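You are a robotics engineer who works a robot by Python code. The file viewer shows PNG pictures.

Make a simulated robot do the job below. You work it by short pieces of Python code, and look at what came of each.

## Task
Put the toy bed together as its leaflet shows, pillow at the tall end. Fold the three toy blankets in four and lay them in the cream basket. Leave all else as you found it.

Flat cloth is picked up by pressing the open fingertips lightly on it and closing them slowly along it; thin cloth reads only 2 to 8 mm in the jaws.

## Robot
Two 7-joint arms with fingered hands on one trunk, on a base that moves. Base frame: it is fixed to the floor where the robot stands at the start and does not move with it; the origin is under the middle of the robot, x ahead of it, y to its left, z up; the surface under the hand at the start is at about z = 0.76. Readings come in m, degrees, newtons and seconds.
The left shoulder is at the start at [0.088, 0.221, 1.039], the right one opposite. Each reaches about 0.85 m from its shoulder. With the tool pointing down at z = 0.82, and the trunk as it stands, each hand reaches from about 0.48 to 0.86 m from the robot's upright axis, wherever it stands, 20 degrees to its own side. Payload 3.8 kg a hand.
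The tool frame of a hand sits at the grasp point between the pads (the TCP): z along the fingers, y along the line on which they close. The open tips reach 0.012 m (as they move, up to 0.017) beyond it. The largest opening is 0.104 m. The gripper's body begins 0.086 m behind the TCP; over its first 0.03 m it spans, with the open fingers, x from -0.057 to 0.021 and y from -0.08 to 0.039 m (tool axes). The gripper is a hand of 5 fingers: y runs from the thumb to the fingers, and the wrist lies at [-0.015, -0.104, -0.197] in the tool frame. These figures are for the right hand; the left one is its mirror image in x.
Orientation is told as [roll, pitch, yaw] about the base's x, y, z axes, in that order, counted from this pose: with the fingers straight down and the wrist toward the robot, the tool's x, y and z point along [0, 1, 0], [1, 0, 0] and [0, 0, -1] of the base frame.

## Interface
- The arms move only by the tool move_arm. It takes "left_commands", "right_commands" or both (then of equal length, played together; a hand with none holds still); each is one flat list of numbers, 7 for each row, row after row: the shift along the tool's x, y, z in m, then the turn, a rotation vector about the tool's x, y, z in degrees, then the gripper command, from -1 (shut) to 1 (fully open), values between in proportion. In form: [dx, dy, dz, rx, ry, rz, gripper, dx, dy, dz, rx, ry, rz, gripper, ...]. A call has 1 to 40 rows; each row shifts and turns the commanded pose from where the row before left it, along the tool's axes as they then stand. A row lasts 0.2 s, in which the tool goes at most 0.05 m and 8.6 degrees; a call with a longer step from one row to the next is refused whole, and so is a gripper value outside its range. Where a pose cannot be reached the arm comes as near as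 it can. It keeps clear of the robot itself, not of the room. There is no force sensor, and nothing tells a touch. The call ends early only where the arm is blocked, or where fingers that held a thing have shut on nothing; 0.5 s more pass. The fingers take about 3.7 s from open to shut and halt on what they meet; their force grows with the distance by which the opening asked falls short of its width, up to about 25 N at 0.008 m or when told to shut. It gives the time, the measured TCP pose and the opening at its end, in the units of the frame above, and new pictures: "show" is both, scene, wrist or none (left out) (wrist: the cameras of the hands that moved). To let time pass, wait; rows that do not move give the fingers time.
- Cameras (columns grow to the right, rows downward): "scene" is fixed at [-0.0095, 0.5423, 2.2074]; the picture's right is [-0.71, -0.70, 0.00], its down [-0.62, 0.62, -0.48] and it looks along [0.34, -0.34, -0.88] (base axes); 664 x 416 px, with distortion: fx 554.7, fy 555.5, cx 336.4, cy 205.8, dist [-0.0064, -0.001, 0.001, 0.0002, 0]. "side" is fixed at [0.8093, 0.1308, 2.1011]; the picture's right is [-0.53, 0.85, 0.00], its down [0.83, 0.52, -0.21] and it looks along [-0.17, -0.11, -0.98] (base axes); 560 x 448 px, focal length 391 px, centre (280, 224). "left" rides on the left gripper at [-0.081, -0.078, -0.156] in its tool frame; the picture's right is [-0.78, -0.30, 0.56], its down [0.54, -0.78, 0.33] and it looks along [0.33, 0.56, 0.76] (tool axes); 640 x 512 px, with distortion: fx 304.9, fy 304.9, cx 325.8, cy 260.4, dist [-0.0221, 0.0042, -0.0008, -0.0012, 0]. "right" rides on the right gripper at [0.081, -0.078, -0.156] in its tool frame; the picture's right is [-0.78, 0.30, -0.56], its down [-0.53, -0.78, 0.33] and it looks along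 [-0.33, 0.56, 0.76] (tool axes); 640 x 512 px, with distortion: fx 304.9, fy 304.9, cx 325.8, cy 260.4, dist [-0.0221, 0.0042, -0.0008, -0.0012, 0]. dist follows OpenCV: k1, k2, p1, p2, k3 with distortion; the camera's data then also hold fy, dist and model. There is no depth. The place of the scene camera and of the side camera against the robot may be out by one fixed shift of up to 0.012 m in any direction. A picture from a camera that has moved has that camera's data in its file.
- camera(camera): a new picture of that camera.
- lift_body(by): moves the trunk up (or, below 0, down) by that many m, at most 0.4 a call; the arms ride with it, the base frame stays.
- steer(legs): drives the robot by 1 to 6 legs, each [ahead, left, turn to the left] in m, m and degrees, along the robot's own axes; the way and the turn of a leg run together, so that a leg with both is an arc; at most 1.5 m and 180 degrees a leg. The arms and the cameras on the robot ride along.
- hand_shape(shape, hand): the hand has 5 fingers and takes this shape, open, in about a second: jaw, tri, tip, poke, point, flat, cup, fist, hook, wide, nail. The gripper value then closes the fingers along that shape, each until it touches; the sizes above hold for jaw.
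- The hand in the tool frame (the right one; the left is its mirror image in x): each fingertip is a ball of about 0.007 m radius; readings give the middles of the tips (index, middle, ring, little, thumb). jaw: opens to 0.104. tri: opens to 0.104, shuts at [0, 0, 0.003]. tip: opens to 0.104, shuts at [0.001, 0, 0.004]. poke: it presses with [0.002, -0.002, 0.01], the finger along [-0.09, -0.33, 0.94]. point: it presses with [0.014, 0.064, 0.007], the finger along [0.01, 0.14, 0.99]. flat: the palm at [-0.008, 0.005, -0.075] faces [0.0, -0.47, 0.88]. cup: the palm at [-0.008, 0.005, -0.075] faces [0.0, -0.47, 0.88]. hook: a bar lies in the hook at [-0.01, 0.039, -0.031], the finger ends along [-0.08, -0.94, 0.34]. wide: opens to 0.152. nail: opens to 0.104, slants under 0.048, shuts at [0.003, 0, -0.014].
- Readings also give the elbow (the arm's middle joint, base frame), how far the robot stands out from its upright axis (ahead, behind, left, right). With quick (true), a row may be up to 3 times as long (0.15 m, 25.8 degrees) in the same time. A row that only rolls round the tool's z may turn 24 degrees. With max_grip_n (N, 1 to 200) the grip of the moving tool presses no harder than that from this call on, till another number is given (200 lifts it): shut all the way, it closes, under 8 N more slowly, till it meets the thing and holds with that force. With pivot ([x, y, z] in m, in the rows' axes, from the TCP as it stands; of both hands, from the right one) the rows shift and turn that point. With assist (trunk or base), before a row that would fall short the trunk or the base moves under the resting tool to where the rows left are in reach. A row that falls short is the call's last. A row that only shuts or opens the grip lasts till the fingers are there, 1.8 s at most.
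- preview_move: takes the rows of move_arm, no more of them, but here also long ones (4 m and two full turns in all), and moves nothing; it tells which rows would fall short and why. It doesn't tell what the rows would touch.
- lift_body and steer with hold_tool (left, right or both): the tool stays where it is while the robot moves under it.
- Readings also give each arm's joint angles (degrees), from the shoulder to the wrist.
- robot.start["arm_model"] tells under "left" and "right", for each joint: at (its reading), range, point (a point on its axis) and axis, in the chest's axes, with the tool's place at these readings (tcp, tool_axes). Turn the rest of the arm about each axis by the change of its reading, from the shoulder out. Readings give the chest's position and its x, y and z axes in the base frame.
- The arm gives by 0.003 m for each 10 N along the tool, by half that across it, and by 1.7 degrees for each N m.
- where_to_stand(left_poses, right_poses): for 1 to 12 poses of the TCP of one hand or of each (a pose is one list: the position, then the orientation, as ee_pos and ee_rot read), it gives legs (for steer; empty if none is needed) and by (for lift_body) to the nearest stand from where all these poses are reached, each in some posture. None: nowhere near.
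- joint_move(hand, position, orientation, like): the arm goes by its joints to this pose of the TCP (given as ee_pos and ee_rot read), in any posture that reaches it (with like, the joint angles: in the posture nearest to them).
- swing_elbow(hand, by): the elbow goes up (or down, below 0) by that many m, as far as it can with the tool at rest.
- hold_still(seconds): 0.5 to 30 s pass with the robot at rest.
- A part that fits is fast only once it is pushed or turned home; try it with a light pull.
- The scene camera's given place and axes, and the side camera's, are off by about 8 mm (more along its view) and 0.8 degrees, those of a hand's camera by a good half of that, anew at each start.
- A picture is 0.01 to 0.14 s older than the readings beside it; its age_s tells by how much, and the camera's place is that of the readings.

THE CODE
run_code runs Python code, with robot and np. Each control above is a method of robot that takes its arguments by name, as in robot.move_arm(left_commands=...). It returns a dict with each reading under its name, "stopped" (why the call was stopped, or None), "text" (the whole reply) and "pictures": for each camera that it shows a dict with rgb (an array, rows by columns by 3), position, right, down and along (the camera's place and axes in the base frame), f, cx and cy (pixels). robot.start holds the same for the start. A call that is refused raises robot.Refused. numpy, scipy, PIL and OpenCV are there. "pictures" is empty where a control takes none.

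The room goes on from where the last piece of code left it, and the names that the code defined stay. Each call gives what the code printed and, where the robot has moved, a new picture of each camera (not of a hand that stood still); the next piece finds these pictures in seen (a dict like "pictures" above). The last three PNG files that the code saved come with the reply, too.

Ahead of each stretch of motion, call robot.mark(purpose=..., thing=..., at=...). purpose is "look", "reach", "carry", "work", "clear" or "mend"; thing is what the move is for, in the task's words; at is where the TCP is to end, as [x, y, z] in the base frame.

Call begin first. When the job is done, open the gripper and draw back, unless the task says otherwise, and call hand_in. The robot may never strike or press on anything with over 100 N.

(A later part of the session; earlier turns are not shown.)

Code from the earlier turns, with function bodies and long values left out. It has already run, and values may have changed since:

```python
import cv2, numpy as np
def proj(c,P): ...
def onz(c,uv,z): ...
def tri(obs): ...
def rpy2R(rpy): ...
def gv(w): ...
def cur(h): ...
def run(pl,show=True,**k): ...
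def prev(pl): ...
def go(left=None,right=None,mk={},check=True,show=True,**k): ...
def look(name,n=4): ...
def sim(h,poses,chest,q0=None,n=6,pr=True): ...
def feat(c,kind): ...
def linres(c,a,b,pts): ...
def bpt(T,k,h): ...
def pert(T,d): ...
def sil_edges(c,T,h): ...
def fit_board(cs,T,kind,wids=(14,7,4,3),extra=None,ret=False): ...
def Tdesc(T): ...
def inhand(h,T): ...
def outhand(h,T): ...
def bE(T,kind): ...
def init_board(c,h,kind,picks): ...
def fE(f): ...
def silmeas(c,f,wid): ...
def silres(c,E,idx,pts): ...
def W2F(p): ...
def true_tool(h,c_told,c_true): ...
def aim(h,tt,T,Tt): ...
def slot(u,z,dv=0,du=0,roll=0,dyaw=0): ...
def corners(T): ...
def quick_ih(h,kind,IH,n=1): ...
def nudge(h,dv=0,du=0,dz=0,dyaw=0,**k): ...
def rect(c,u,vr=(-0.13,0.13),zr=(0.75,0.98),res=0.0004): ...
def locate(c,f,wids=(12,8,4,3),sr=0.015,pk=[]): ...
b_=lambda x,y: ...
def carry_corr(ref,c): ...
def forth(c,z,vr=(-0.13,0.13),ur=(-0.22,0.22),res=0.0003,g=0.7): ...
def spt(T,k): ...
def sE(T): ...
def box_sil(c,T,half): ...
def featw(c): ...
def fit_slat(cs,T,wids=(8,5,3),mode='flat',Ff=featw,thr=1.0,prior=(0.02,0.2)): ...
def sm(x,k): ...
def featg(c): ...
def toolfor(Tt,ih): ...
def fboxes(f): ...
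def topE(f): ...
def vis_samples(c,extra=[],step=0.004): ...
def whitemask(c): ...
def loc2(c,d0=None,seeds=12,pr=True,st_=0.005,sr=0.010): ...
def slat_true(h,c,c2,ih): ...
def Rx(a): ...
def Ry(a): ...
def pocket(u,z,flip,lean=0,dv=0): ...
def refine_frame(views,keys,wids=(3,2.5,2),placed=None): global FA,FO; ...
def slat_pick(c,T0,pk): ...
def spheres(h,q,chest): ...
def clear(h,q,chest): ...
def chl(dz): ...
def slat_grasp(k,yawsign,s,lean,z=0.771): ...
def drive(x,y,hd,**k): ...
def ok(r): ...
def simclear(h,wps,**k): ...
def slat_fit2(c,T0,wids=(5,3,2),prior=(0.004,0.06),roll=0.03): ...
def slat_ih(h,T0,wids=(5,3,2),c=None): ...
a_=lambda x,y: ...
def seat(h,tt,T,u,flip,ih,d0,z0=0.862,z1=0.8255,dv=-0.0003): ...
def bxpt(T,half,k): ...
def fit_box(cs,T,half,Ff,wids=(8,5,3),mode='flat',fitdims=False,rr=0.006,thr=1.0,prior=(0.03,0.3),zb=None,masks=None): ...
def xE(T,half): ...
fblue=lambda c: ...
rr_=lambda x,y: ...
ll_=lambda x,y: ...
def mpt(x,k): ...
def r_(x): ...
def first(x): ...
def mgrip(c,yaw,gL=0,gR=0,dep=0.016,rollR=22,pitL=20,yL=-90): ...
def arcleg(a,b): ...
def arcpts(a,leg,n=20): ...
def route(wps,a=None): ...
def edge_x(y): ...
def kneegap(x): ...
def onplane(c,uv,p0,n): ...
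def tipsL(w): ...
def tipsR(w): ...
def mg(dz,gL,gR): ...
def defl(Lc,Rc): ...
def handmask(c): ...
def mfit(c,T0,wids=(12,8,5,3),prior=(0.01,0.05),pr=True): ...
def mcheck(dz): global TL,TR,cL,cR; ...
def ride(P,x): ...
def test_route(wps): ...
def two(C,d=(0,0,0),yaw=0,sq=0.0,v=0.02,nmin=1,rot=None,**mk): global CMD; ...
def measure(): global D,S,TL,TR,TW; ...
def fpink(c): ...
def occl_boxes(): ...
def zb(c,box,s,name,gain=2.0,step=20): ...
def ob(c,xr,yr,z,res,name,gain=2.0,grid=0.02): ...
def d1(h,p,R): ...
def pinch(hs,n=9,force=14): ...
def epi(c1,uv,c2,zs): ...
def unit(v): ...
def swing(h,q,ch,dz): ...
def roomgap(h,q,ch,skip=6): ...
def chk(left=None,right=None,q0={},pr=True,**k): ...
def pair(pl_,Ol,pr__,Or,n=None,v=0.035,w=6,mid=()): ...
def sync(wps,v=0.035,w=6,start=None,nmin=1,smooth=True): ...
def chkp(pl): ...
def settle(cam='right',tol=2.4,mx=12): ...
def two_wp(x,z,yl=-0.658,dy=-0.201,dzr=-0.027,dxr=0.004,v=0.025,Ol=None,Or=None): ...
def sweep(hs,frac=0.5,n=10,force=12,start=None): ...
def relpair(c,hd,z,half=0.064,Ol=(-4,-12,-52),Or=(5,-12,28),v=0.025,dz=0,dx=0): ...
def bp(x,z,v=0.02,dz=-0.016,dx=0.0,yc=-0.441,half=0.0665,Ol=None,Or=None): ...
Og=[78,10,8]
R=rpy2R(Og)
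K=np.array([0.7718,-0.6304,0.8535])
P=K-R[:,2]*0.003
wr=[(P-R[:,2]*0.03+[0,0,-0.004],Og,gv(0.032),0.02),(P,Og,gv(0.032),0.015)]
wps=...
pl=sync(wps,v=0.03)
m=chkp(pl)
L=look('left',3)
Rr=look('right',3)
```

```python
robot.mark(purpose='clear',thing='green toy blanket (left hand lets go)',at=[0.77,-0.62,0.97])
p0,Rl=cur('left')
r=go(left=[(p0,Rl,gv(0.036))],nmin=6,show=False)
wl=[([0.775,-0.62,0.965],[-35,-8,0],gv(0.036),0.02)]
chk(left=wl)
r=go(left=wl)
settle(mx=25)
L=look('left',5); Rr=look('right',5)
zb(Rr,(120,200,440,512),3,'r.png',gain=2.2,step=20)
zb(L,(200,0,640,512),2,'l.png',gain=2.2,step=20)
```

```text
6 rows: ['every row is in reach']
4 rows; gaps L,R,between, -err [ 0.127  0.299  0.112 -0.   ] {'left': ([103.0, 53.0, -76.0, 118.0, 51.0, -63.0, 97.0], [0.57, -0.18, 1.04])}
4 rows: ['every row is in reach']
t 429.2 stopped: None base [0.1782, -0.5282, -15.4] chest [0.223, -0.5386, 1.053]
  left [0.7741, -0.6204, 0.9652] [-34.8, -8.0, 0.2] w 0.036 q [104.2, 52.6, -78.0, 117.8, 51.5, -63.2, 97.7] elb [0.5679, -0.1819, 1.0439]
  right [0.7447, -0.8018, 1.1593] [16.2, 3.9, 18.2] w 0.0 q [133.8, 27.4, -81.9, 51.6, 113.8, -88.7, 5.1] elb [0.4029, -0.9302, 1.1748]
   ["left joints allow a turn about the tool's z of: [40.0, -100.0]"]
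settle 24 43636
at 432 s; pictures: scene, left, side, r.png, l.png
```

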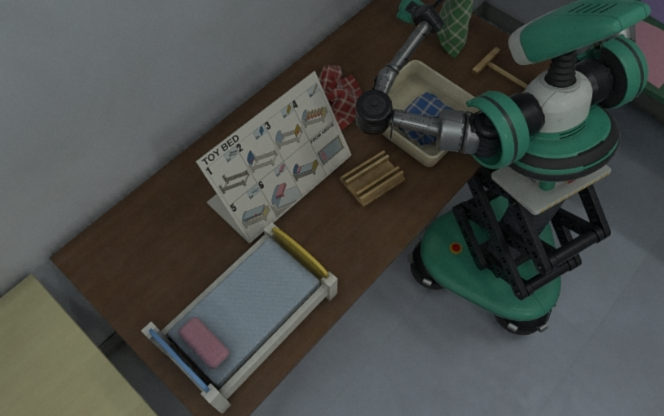

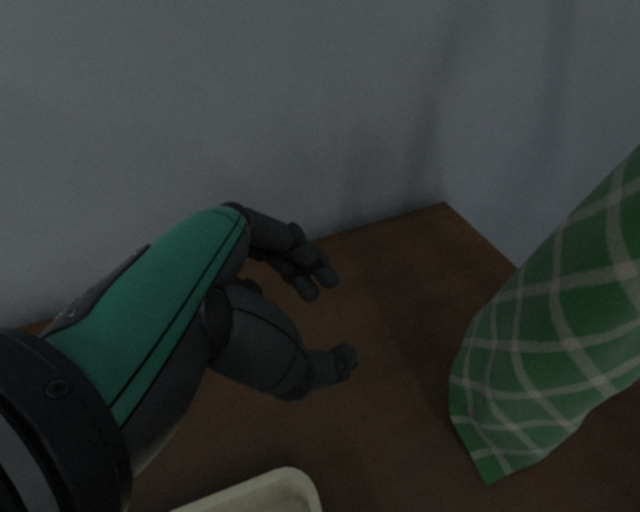

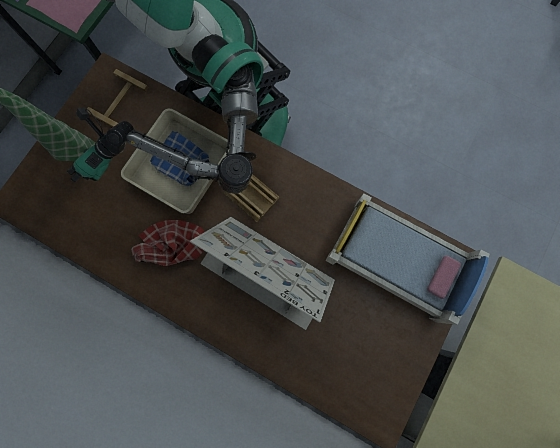

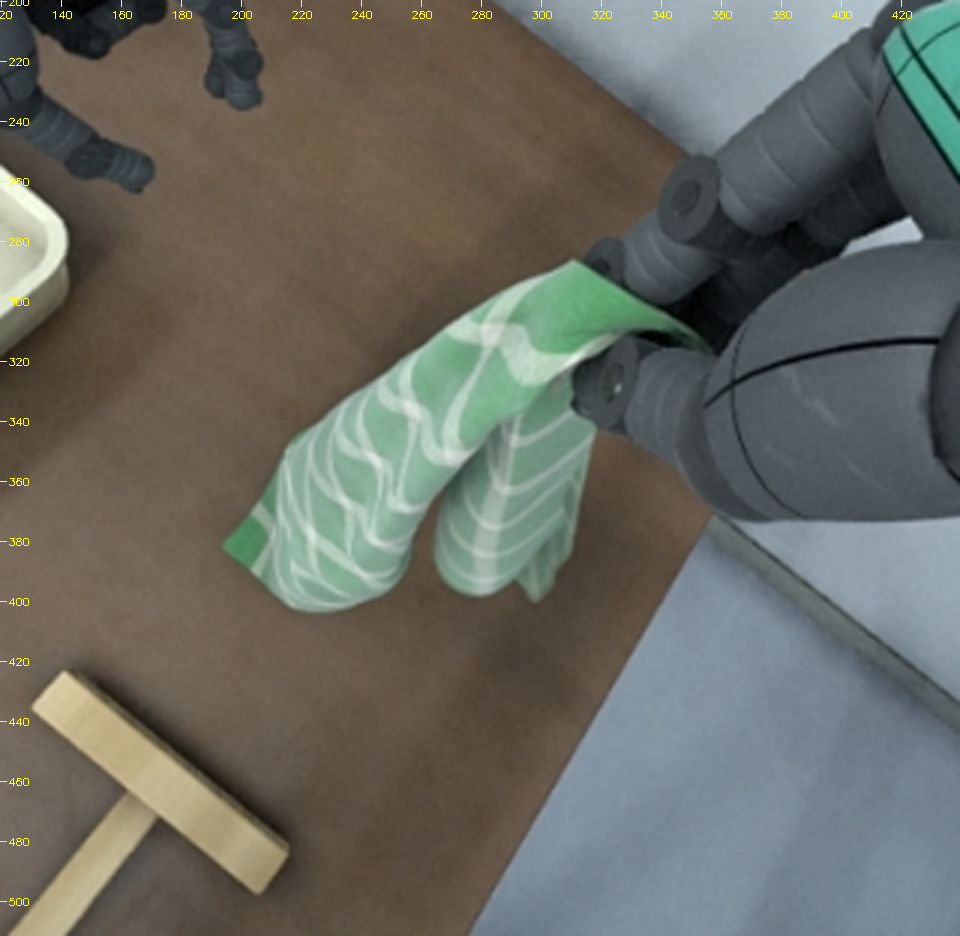

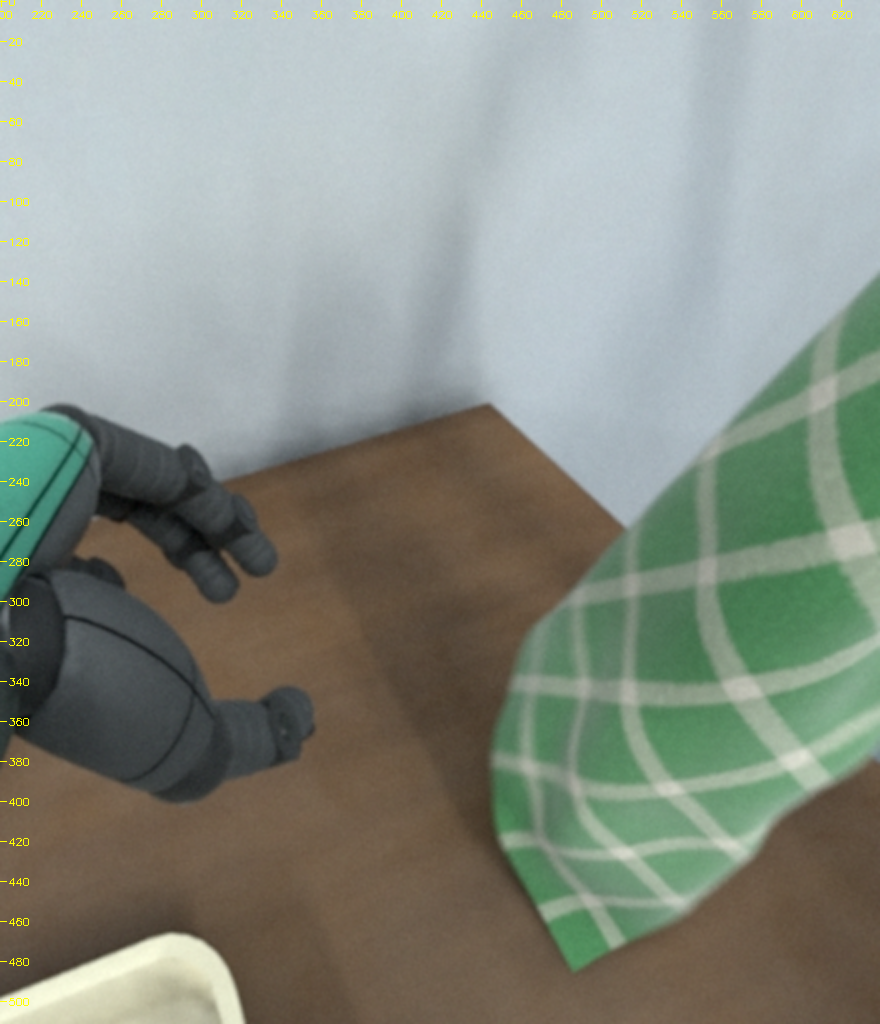

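```python
settle(mx=25)
L=look('left',10); Rr=look('right',10); D=look('side',10); S=look('scene',10)
zb(Rr,(180,275,360,415),6,'r.png',gain=2.2,step=10)
zb(S,(415,0,500,70),12,'s.png',gain=2.2,step=10)
zb(D,(0,80,110,180),9,'d.png',gain=2.2,step=10)
for z in(0.84,0.87,0.90,0.93):
    for uv in[(298,400),(280,398),(318,342)]:
        p=onz(Rr,uv,z); print(uv,p.round(3),proj(S,p).round(0),proj(D,p).round(0),proj(L,p).round(0))
```

```text
settle 0 0
(298, 400) [ 0.747 -0.869  0.84 ] [[467.   9.]] [[ 46. 134.]] [[581. 329.]]
(280, 398) [ 0.732 -0.845  0.84 ] [[466.  14.]] [[ 54. 134.]] [[574. 349.]]
(318, 342) [ 0.836 -0.839  0.84 ] [[442.   0.]] [[ 36. 158.]] [[498. 274.]]
(298, 400) [ 0.743 -0.864  0.87 ] [[469.   3.]] [[ 43. 130.]] [[599. 318.]]
(280, 398) [ 0.729 -0.842  0.87 ] [[469.   8.]] [[ 51. 130.]] [[593. 338.]]
(318, 342) [ 0.826 -0.836  0.87 ] [[446.  -5.]] [[ 34. 153.]] [[512. 263.]]
(298, 400) [ 0.738 -0.859  0.9  ] [[471.  -3.]] [[ 40. 125.]] [[620. 304.]]
(280, 398) [ 0.725 -0.838  0.9  ] [[471.   2.]] [[ 47. 125.]] [[614. 324.]]
(318, 342) [ 0.816 -0.833  0.9  ] [[449. -10.]] [[ 31. 148.]] [[527. 250.]]
(298, 400) [ 0.734 -0.854  0.93 ] [[474.  -9.]] [[ 36. 121.]] [[646. 288.]]
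(280, 398) [ 0.722 -0.835  0.93 ] [[473.  -4.]] [[ 43. 121.]] [[641. 308.]]
(318, 342) [ 0.806 -0.83   0.93 ] [[452. -16.]] [[ 27. 142.]] [[546. 235.]]
at 434 s; pictures: r.png, s.png, d.png
```

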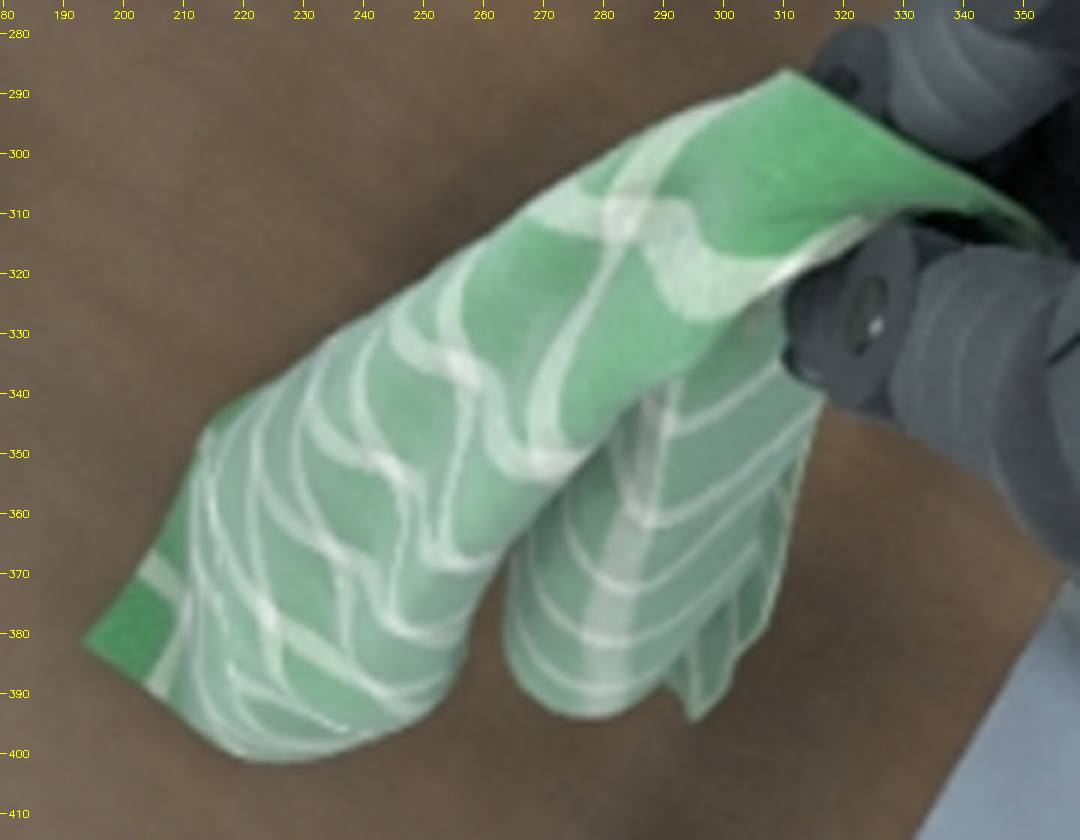

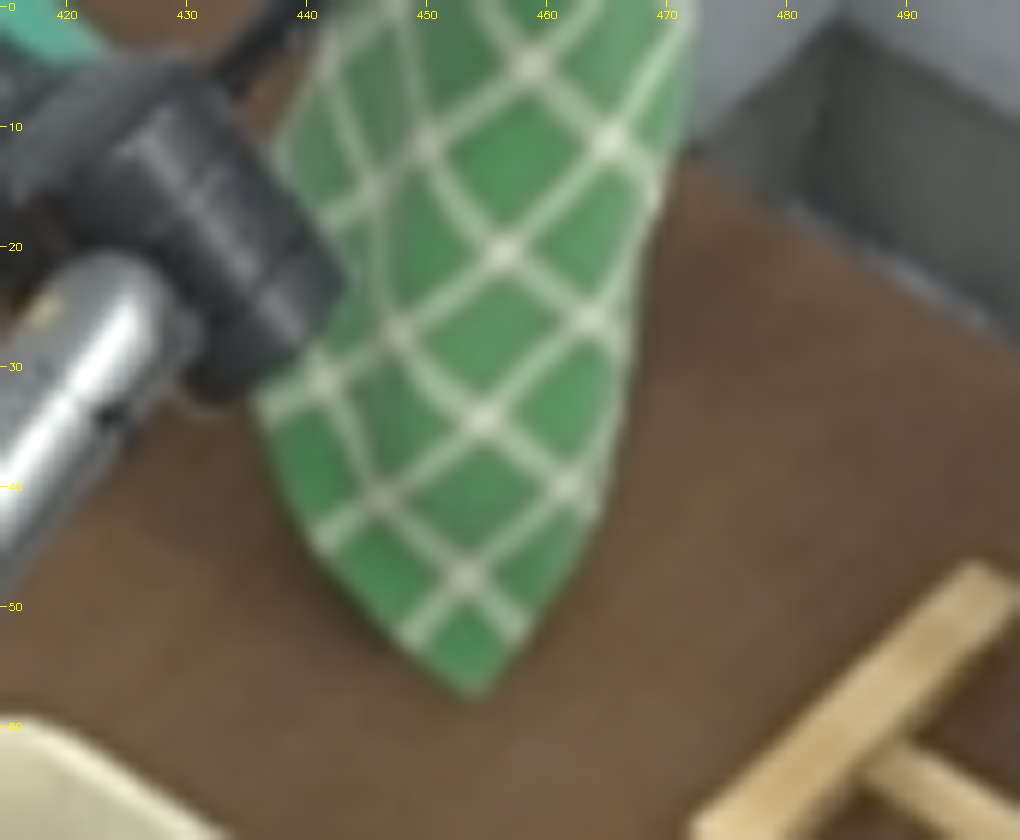

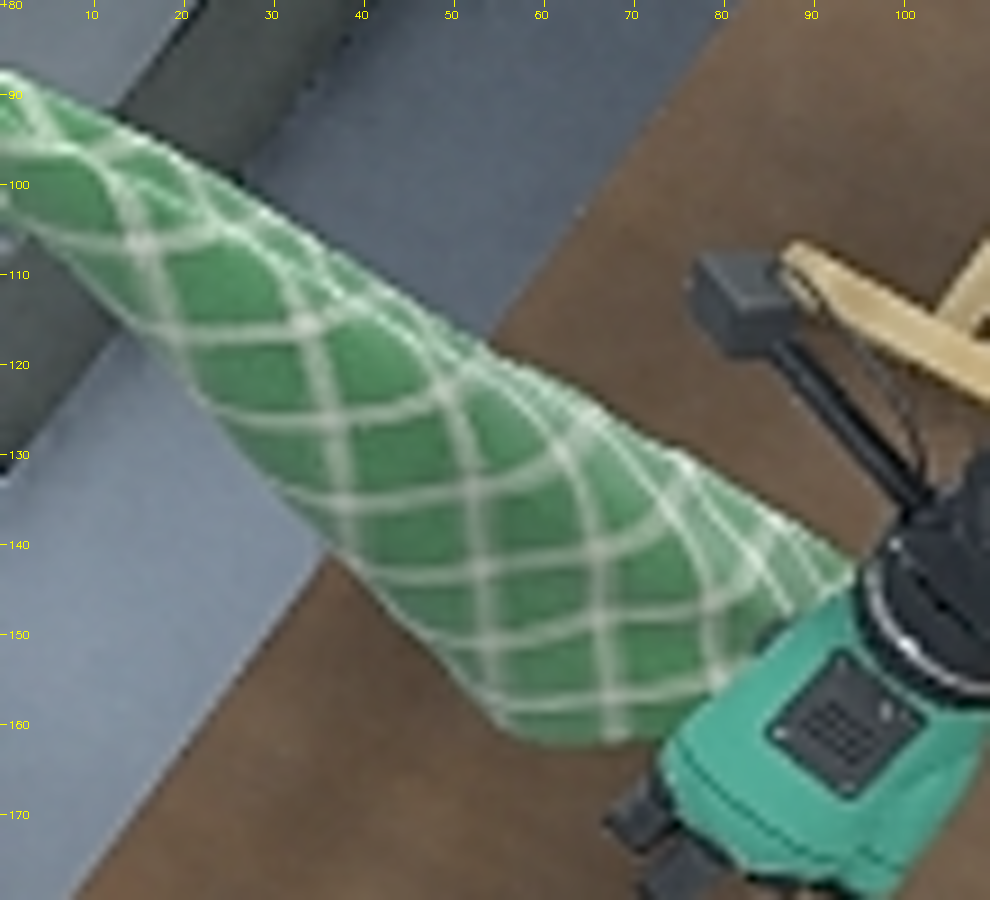

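```python
for P_ in([0.76,-0.72,1.19],[0.72,-0.72,1.19],[0.78,-0.66,1.19],[0.80,-0.70,1.17]):
  for O in([10,0,90],[0,-10,90],[10,-20,110],[0,-30,80],[0,-20,130]):
    print(P_,O,end=' '); m,Q=chk(right=[(P_,O,-1)],pr=False); print(m.round(3),Q['right'].round(0))
```

```text
[0.76, -0.72, 1.19] [10, 0, 90] [ 0.134  0.268  0.08  -0.044] [ 135.   -4.  -66.    6.  116. -113.  -66.]
[0.76, -0.72, 1.19] [0, -10, 90] [ 0.134  0.268  0.095 -0.031] [ 134.   -3.  -58.    4.  115. -112.  -72.]
[0.76, -0.72, 1.19] [10, -20, 110] [ 0.134  0.246  0.08  -0.05 ] [ 125.    4.  -54.   18.  126. -111.  -69.]
[0.76, -0.72, 1.19] [0, -30, 80] [ 0.134  0.257  0.131 -0.   ] [123.   8. -47.  22. 121. -99. -59.]
[0.76, -0.72, 1.19] [0, -20, 130] [ 0.134  0.247  0.075 -0.049] [ 130.   -3.  -58.    5.  128. -113.  -91.]
[0.72, -0.72, 1.19] [10, 0, 90] [ 0.134  0.275  0.077 -0.027] [ 141.    2. -111.   18.  162. -113.  -65.]
[0.72, -0.72, 1.19] [0, -10, 90] [ 0.134  0.274  0.097 -0.005] [ 135.    2.  -74.   12.  133. -113.  -68.]
[0.72, -0.72, 1.19] [10, -20, 110] [ 0.134  0.25   0.083 -0.028] [ 126.    5.  -58.   19.  132. -112.  -67.]
[0.72, -0.72, 1.19] [0, -30, 80] [ 0.134  0.233  0.115 -0.   ] [114.  21. -46.  51. 124. -93. -46.]
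[0.72, -0.72, 1.19] [0, -20, 130] [ 0.134  0.25   0.078 -0.037] [ 128.    4.  -60.   18.  134. -112.  -84.]
[0.78, -0.66, 1.19] [10, 0, 90] [ 0.134  0.258  0.045 -0.066] [ 132.   -3.  -62.   18.  116. -110.  -57.]
[0.78, -0.66, 1.19] [0, -10, 90] [ 0.134  0.256  0.069 -0.039] [ 129.   -1.  -58.   21.  117. -103.  -62.]
[0.78, -0.66, 1.19] [10, -20, 110] [ 0.134  0.235  0.046 -0.069] [ 124.   -2.  -50.   18.  123. -110.  -67.]
[0.78, -0.66, 1.19] [0, -30, 80] [ 0.134  0.241  0.112 -0.002] [127.  -2. -48.  11. 119. -96. -62.]
[0.78, -0.66, 1.19] [0, -20, 130] [ 0.134  0.236  0.038 -0.068] [ 125.   -1.  -53.   20.  126. -111.  -83.]
[0.8, -0.7, 1.17] [10, 0, 90] [ 0.134  0.252  0.06  -0.073] [ 129.    0.  -64.   20.  115. -110.  -61.]
[0.8, -0.7, 1.17] [0, -10, 90] [ 0.134  0.25   0.081 -0.047] [ 128.    2.  -59.   19.  116. -104.  -66.]
[0.8, -0.7, 1.17] [10, -20, 110] [ 0.134  0.233  0.057 -0.078] [ 122.    2.  -52.   19.  123. -110.  -70.]
[0.8, -0.7, 1.17] [0, -30, 80] [ 0.134  0.238  0.12  -0.015] [126.  -1. -47.   5. 118. -98. -68.]
[0.8, -0.7, 1.17] [0, -20, 130] [ 0.134  0.234  0.051 -0.072] [ 123.    1.  -54.   19.  123. -111.  -88.]
at 434 s; pictures: none, as the robot has not moved
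```

```python
wr=[([0.755,-0.765,1.205],[2,-42,68],-1,0.02)]
m,Q=chk(right=wr,w=4.5)
robot.mark(purpose='work',thing='green toy blanket (turn its second corner to the left hand)',at=wr[0][0])
r=go(right=wr,w=4.5)
settle(mx=30); settle(mx=30)
L=look('left',8); Rr=look('right',8); D=look('side',8); S=look('scene',8)
zb(Rr,(200,240,560,512),3,'r.png',gain=2.2,step=20)
zb(L,(280,100,640,512),2.5,'l.png',gain=2.2,step=20)
zb(D,(0,80,110,180),9,'d.png',gain=2.2,step=10)
```

```text
16 rows; gaps L,R,between, -err [ 0.134  0.211  0.176 -0.   ] {'right': ([108.0, 23.0, -36.0, 50.0, 120.0, -85.0, -45.0], [0.44, -0.93, 1.08])}
16 rows: ['every row is in reach']
t 437.7 stopped: None base [0.1782, -0.5282, -15.4] chest [0.2226, -0.5388, 1.0542]
  left [0.7745, -0.6205, 0.9651] [-34.7, -7.9, 0.1] w 0.036 q [104.0, 52.5, -78.2, 117.6, 51.4, -63.0, 97.5] elb [0.568, -0.1819, 1.0451]
  right [0.7553, -0.7655, 1.2044] [2.2, -42.3, 67.8] w 0.0 q [114.2, 29.2, -54.6, 50.4, 136.8, -78.7, -49.2] elb [0.421, -0.948, 1.1011]
   ["right joints allow a turn about the tool's z of: [160.0, -20.0]"]
settle 0 16
settle 3 2
at 440 s; pictures: scene, right, side, r.png, l.png, d.png
```

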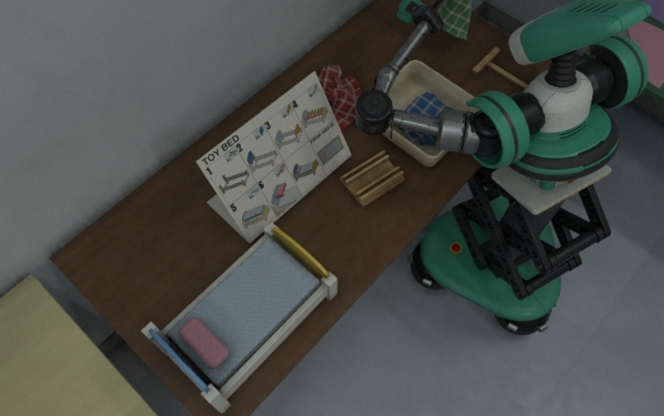

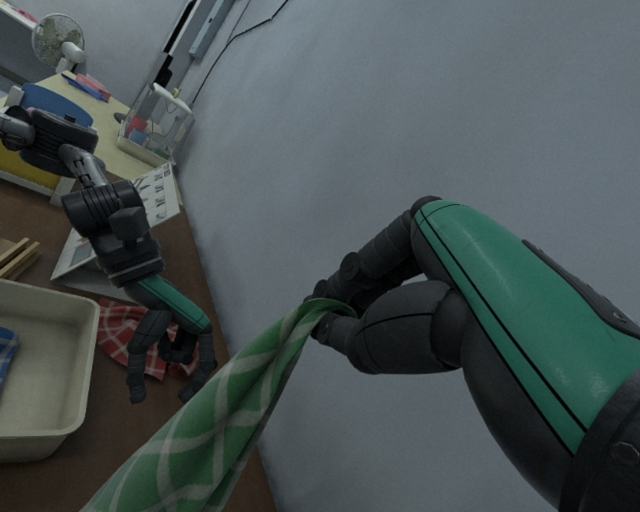

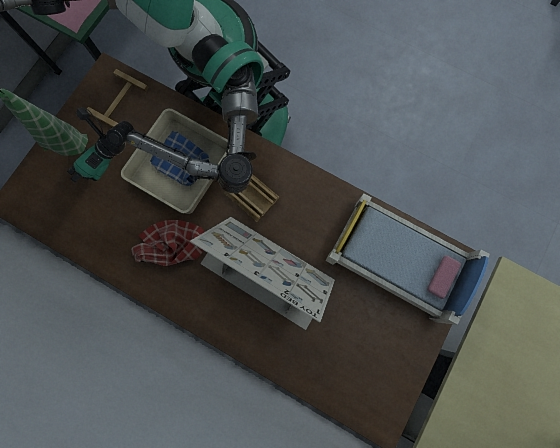

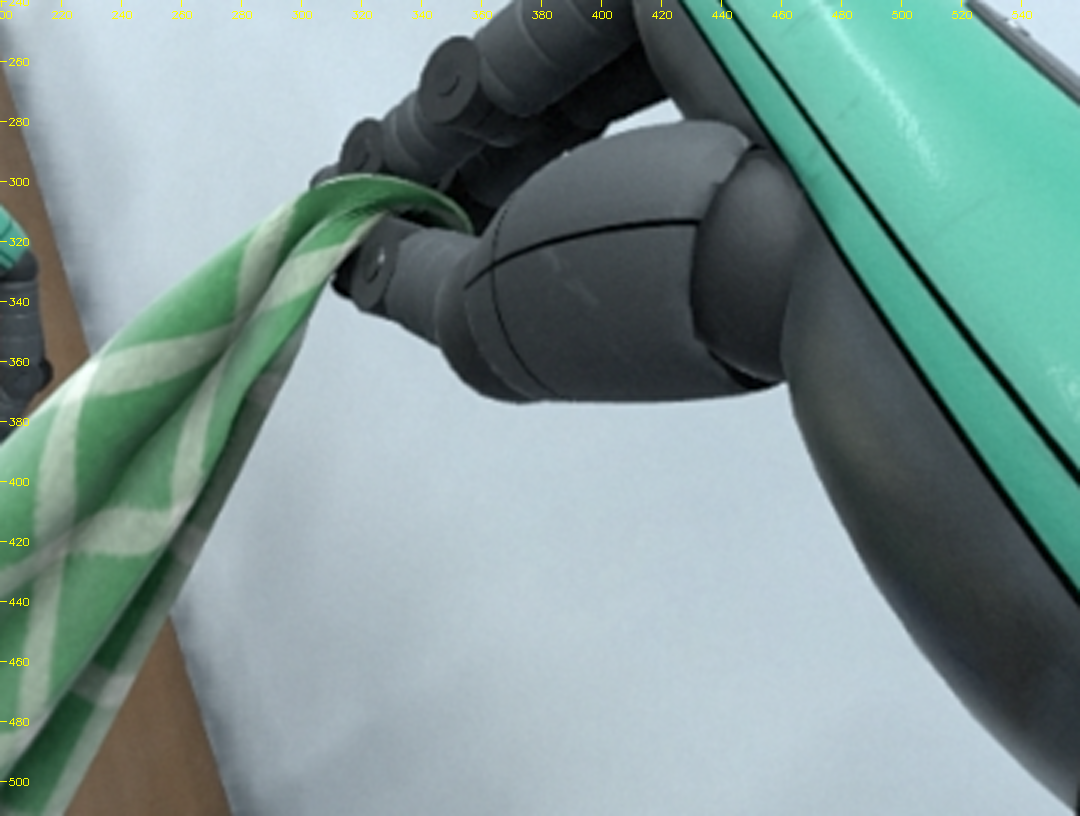

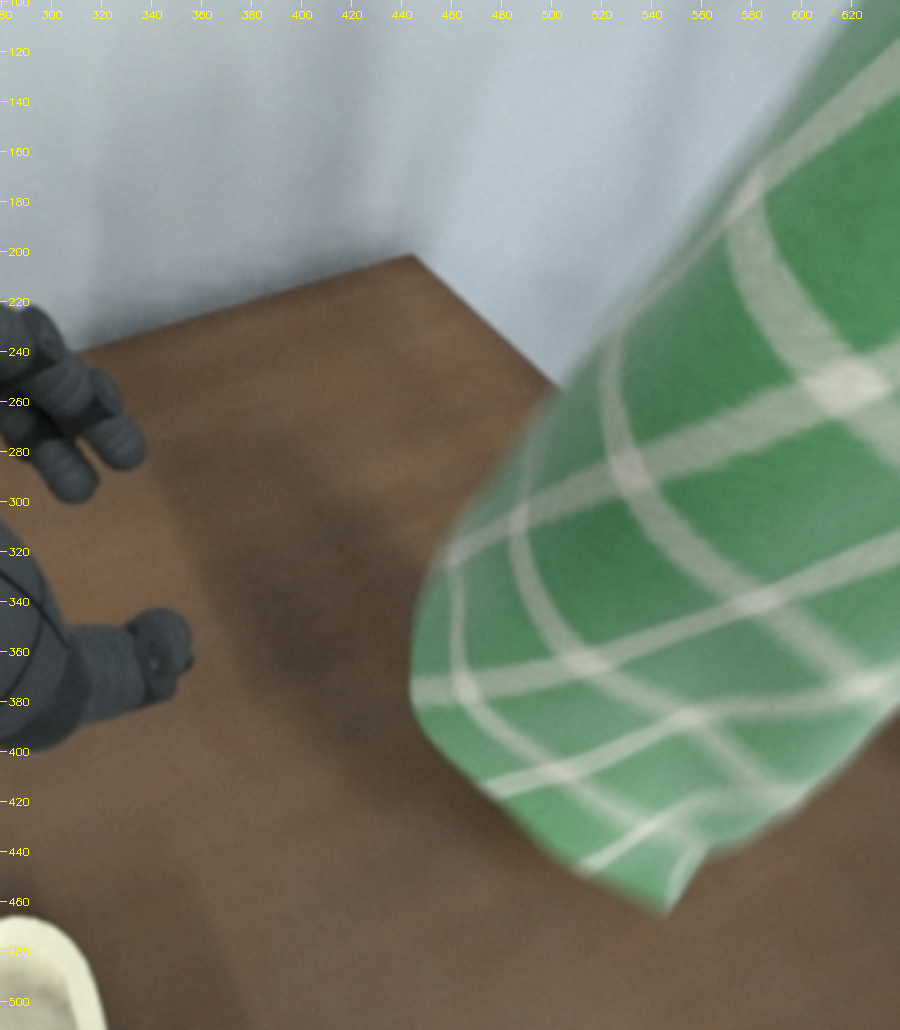

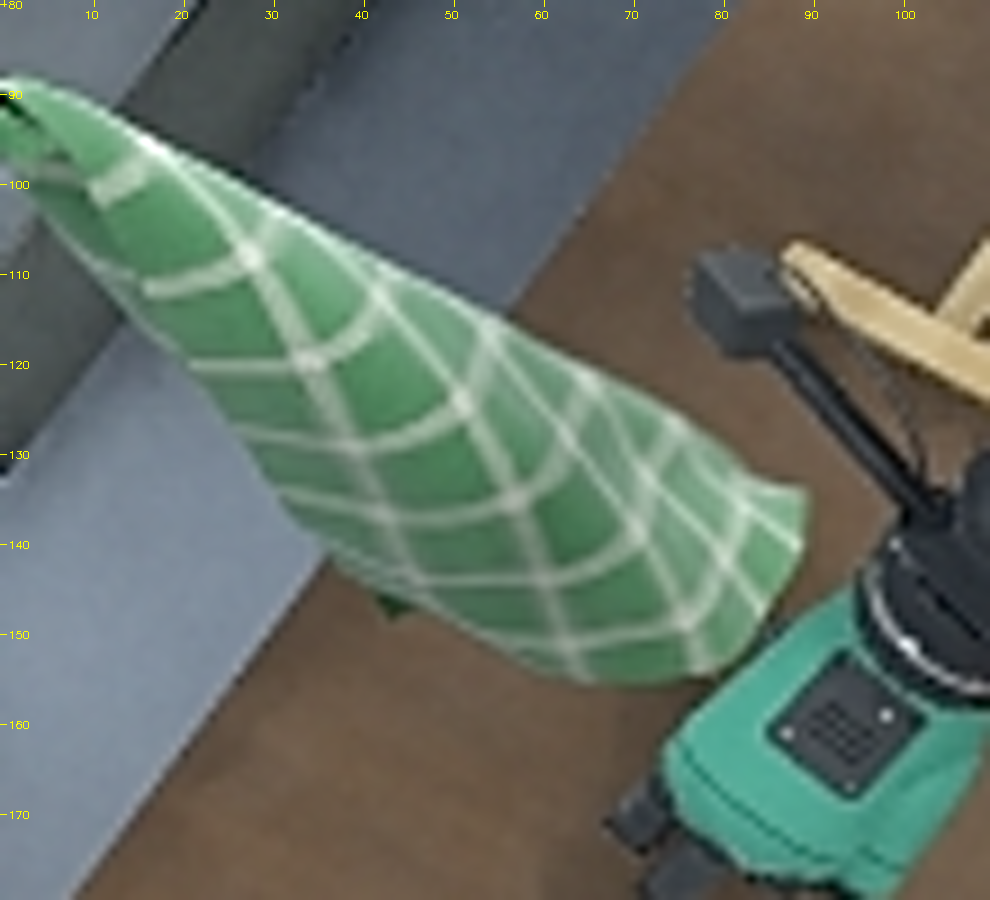

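```python
print(tri([(L,(546,466)),(D,(88.5,140))]),tri([(L,(563,437)),(D,(88.5,134))]),tri([(L,(512,450)),(D,(84.5,148))]))
for P_,O in(([0.66,-0.69,1.25],[0,-50,80]),([0.68,-0.70,1.25],[0,-55,85]),([0.66,-0.70,1.25],[0,-60,95]),([0.66,-0.72,1.25],[-20,-50,85])):
    wr=[(P_,O,-1)]; wl=[([0.82,-0.60,0.98],[-40,-5,-25],gv(0.036)),([0.80,-0.61,1.0],[-45,0,-55],gv(0.036))]
    print(P_,O); m,Q=chk(right=wr,left=wl)
    for Ol in([-45,0,-55],[-55,0,-75]):
        chk(left=[([P_[0]+0.04,P_[1]-0.02,0.97],Ol,0)],q0=Q,start={'left':(np.array(wl[-1][0]),rpy2R(wl[-1][1]))})
```

```text
(array([ 0.6644651 , -0.85659743,  0.65025036]), [[-0.4, -4.6], [1.3, -0.4]]) (array([ 0.67142388, -0.77296574,  0.82189401]), [[-11.2, 12.6], [-4.3, -1.5]]) (array([ 0.69726313, -0.80800897,  0.70246175]), [[-0.4, -12.4], [3.6, -1.0]])
[0.66, -0.69, 1.25] [0, -50, 80]
9 rows; gaps L,R,between, -err [ 0.107  0.169  0.175 -0.   ] {'left': ([98.0, 34.0, -60.0, 62.0, 119.0, -78.0, 3.0], [0.6, -0.27, 1.03]), 'right': ([98.0, 23.0, -25.0, 76.0, 122.0, -79.0, -31.0], [0.44, -0.93, 1.03])}
5 rows; gaps L,R,between, -err [ 0.082  0.169  0.116 -0.   ] {'left': ([91.0, 32.0, -60.0, 87.0, 107.0, -64.0, 23.0], [0.6, -0.27, 0.99])}
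5 rows; gaps L,R,between, -err [ 0.078  0.169  0.15  -0.   ] {'left': ([90.0, 18.0, -55.0, 59.0, 120.0, -85.0, -0.0], [0.61, -0.35, 0.99])}
[0.68, -0.7, 1.25] [0, -55, 85]
9 rows; gaps L,R,between, -err [ 0.107  0.17   0.176 -0.   ] {'left': ([98.0, 34.0, -60.0, 62.0, 119.0, -78.0, 3.0], [0.6, -0.27, 1.03]), 'right': ([98.0, 18.0, -21.0, 66.0, 125.0, -84.0, -38.0], [0.45, -0.91, 1.04])}
5 rows; gaps L,R,between, -err [ 0.086  0.17   0.112 -0.   ] {'left': ([92.0, 29.0, -60.0, 80.0, 107.0, -65.0, 19.0], [0.6, -0.29, 1.0])}
5 rows; gaps L,R,between, -err [ 0.093  0.17   0.146 -0.   ] {'left': ([94.0, 12.0, -55.0, 48.0, 120.0, -88.0, -5.0], [0.61, -0.37, 1.0])}
[0.66, -0.7, 1.25] [0, -60, 95]
9 rows; gaps L,R,between, -err [ 0.107  0.163  0.176 -0.   ] {'left': ([98.0, 34.0, -60.0, 62.0, 119.0, -78.0, 3.0], [0.6, -0.27, 1.03]), 'right': ([96.0, 13.0, -16.0, 63.0, 129.0, -90.0, -40.0], [0.46, -0.89, 1.03])}
5 rows; gaps L,R,between, -err [ 0.083  0.163  0.108 -0.   ] {'left': ([91.0, 31.0, -61.0, 85.0, 106.0, -63.0, 23.0], [0.6, -0.28, 0.99])}
5 rows; gaps L,R,between, -err [ 0.081  0.163  0.141 -0.   ] {'left': ([91.0, 16.0, -55.0, 57.0, 120.0, -85.0, -1.0], [0.61, -0.36, 0.99])}
[0.66, -0.72, 1.25] [-20, -50, 85]
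9 rows; gaps L,R,between, -err [ 0.107  0.152  0.176 -0.   ] {'left': ([98.0, 34.0, -60.0, 62.0, 119.0, -78.0, 3.0], [0.6, -0.27, 1.03]), 'right': ([94.0, 32.0, -23.0, 88.0, 119.0, -71.0, -37.0], [0.41, -0.97, 1.02])}
5 rows; gaps L,R,between, -err [ 0.086  0.152  0.115 -0.   ] {'left': ([92.0, 27.0, -62.0, 83.0, 105.0, -63.0, 23.0], [0.6, -0.3, 1.0])}
5 rows; gaps L,R,between, -err [ 0.086  0.152  0.151 -0.   ] {'left': ([92.0, 12.0, -55.0, 53.0, 119.0, -84.0, -1.0], [0.6, -0.38, 0.99])}
at 440 s; pictures: none, as the robot has not moved
```

```python
wr=[([0.72,-0.735,1.25],[0,-50,78],-1,0.02),([0.67,-0.70,1.26],[0,-58,92],-1,0.02)]
wl=[([0.815,-0.605,0.98],[-40,-5,-25],gv(0.036)),([0.80,-0.62,1.0],[-45,0,-55],gv(0.036))]
m,Q=chk(right=wr,left=wl)
robot.mark(purpose='reach',thing='green toy blanket (second corner)',at=[0.71,-0.71,0.98])
r=go(right=wr,left=wl,nmin=12)
settle('left',mx=30); settle('left',mx=30)
L=look('left',8); Rr=look('right',8); D=look('side',8); S=look('scene',8)
zb(L,(240,0,640,512),2.2,'l.png',gain=2.2,step=20)
zb(D,(0,60,130,180),8,'d.png',gain=2.2,step=10)
```

```text
9 rows; gaps L,R,between, -err [ 0.109  0.179  0.176 -0.   ] {'left': ([99.0, 33.0, -60.0, 62.0, 118.0, -78.0, 3.0], [0.6, -0.27, 1.03]), 'right': ([100.0, 14.0, -18.0, 60.0, 128.0, -89.0, -40.0], [0.46, -0.9, 1.04])}
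12 rows: ['every row is in reach']
t 442.6 stopped: None base [0.1781, -0.5282, -15.4] chest [0.2235, -0.5393, 1.0525]
  left [0.8003, -0.6197, 1.0001] [-45.4, -0.2, -55.1] w 0.036 q [101.4, 34.2, -65.4, 61.8, 122.6, -75.8, 2.3] elb [0.604, -0.2669, 1.0349]
  right [0.67, -0.6997, 1.26] [0.1, -58.0, 91.9] w 0.0 q [103.5, 21.0, -32.1, 60.2, 141.4, -83.8, -44.9] elb [0.4472, -0.923, 1.056]
   ["left joints allow a turn about the tool's z of: [40.0, -100.0]", "right joints allow a turn about the tool's z of: [170.0, -30.0]"]
settle 7 0
settle 6 6
at 444 s; pictures: scene, right, left, side, l.png, d.png
```

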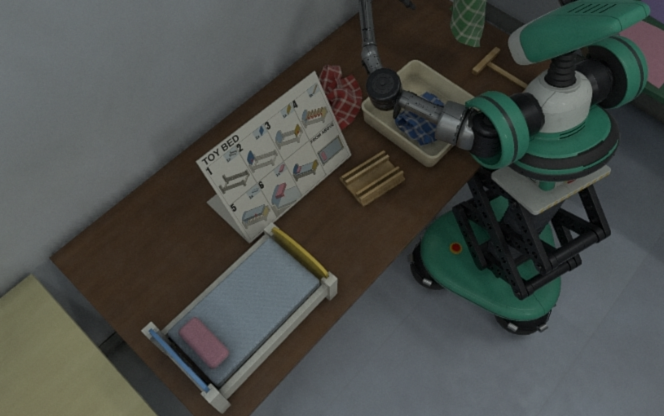

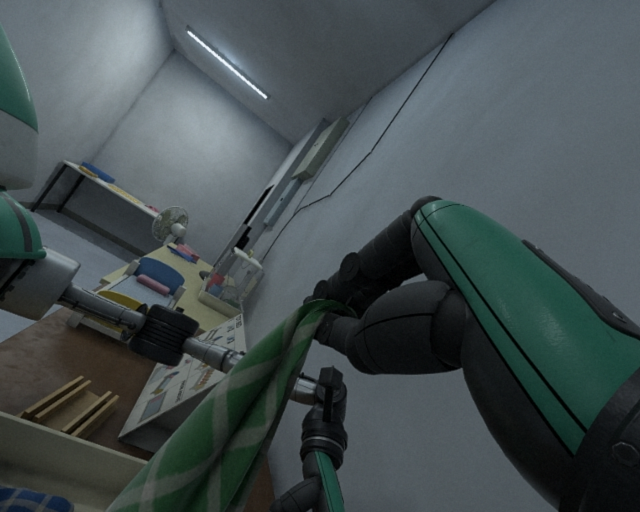

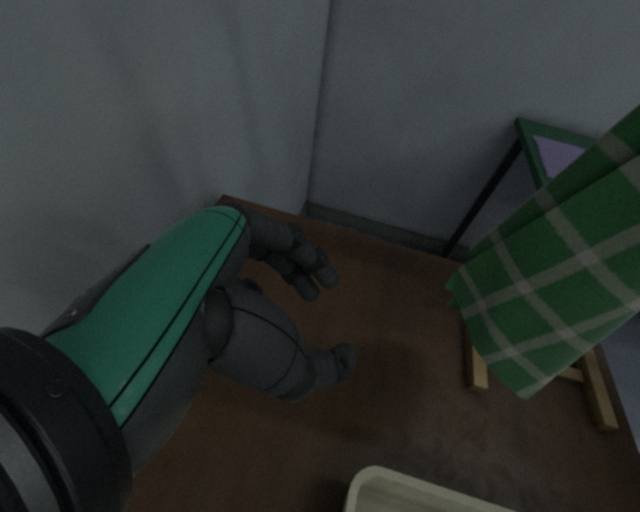

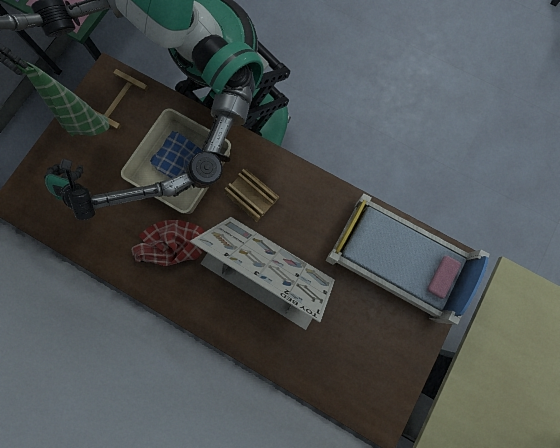

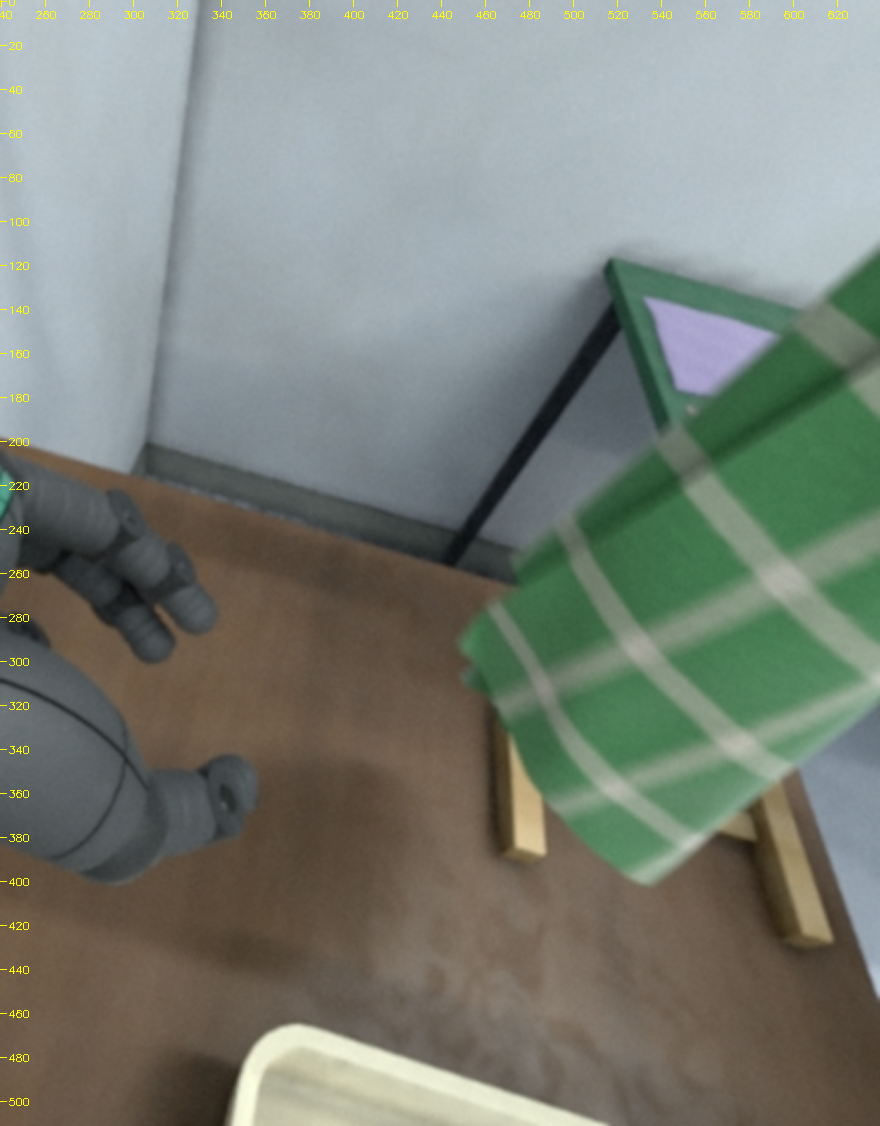

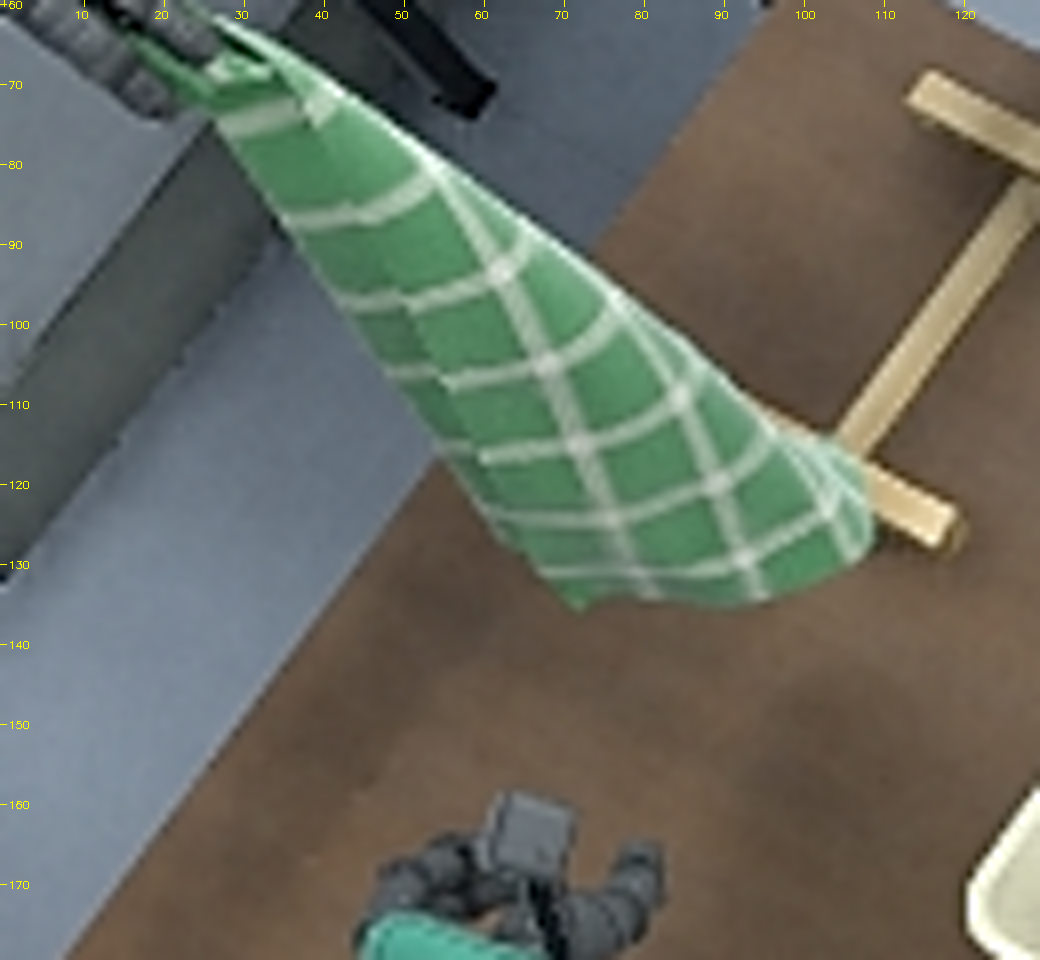

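```python
settle('left',mx=40)
L=look('left',12); D=look('side',12); S=look('scene',12); Rr=look('right',8)
zb(L,(430,90,640,410),3.3,'l.png',gain=2.6,step=20)
zb(D,(15,55,115,145),11,'d.png',gain=2.2,step=5)
zb(S,(440,0,500,55),16,'s.png',gain=2.2,step=5)
```

```text
settle 0 0
at 444 s; pictures: l.png, d.png, s.png
```

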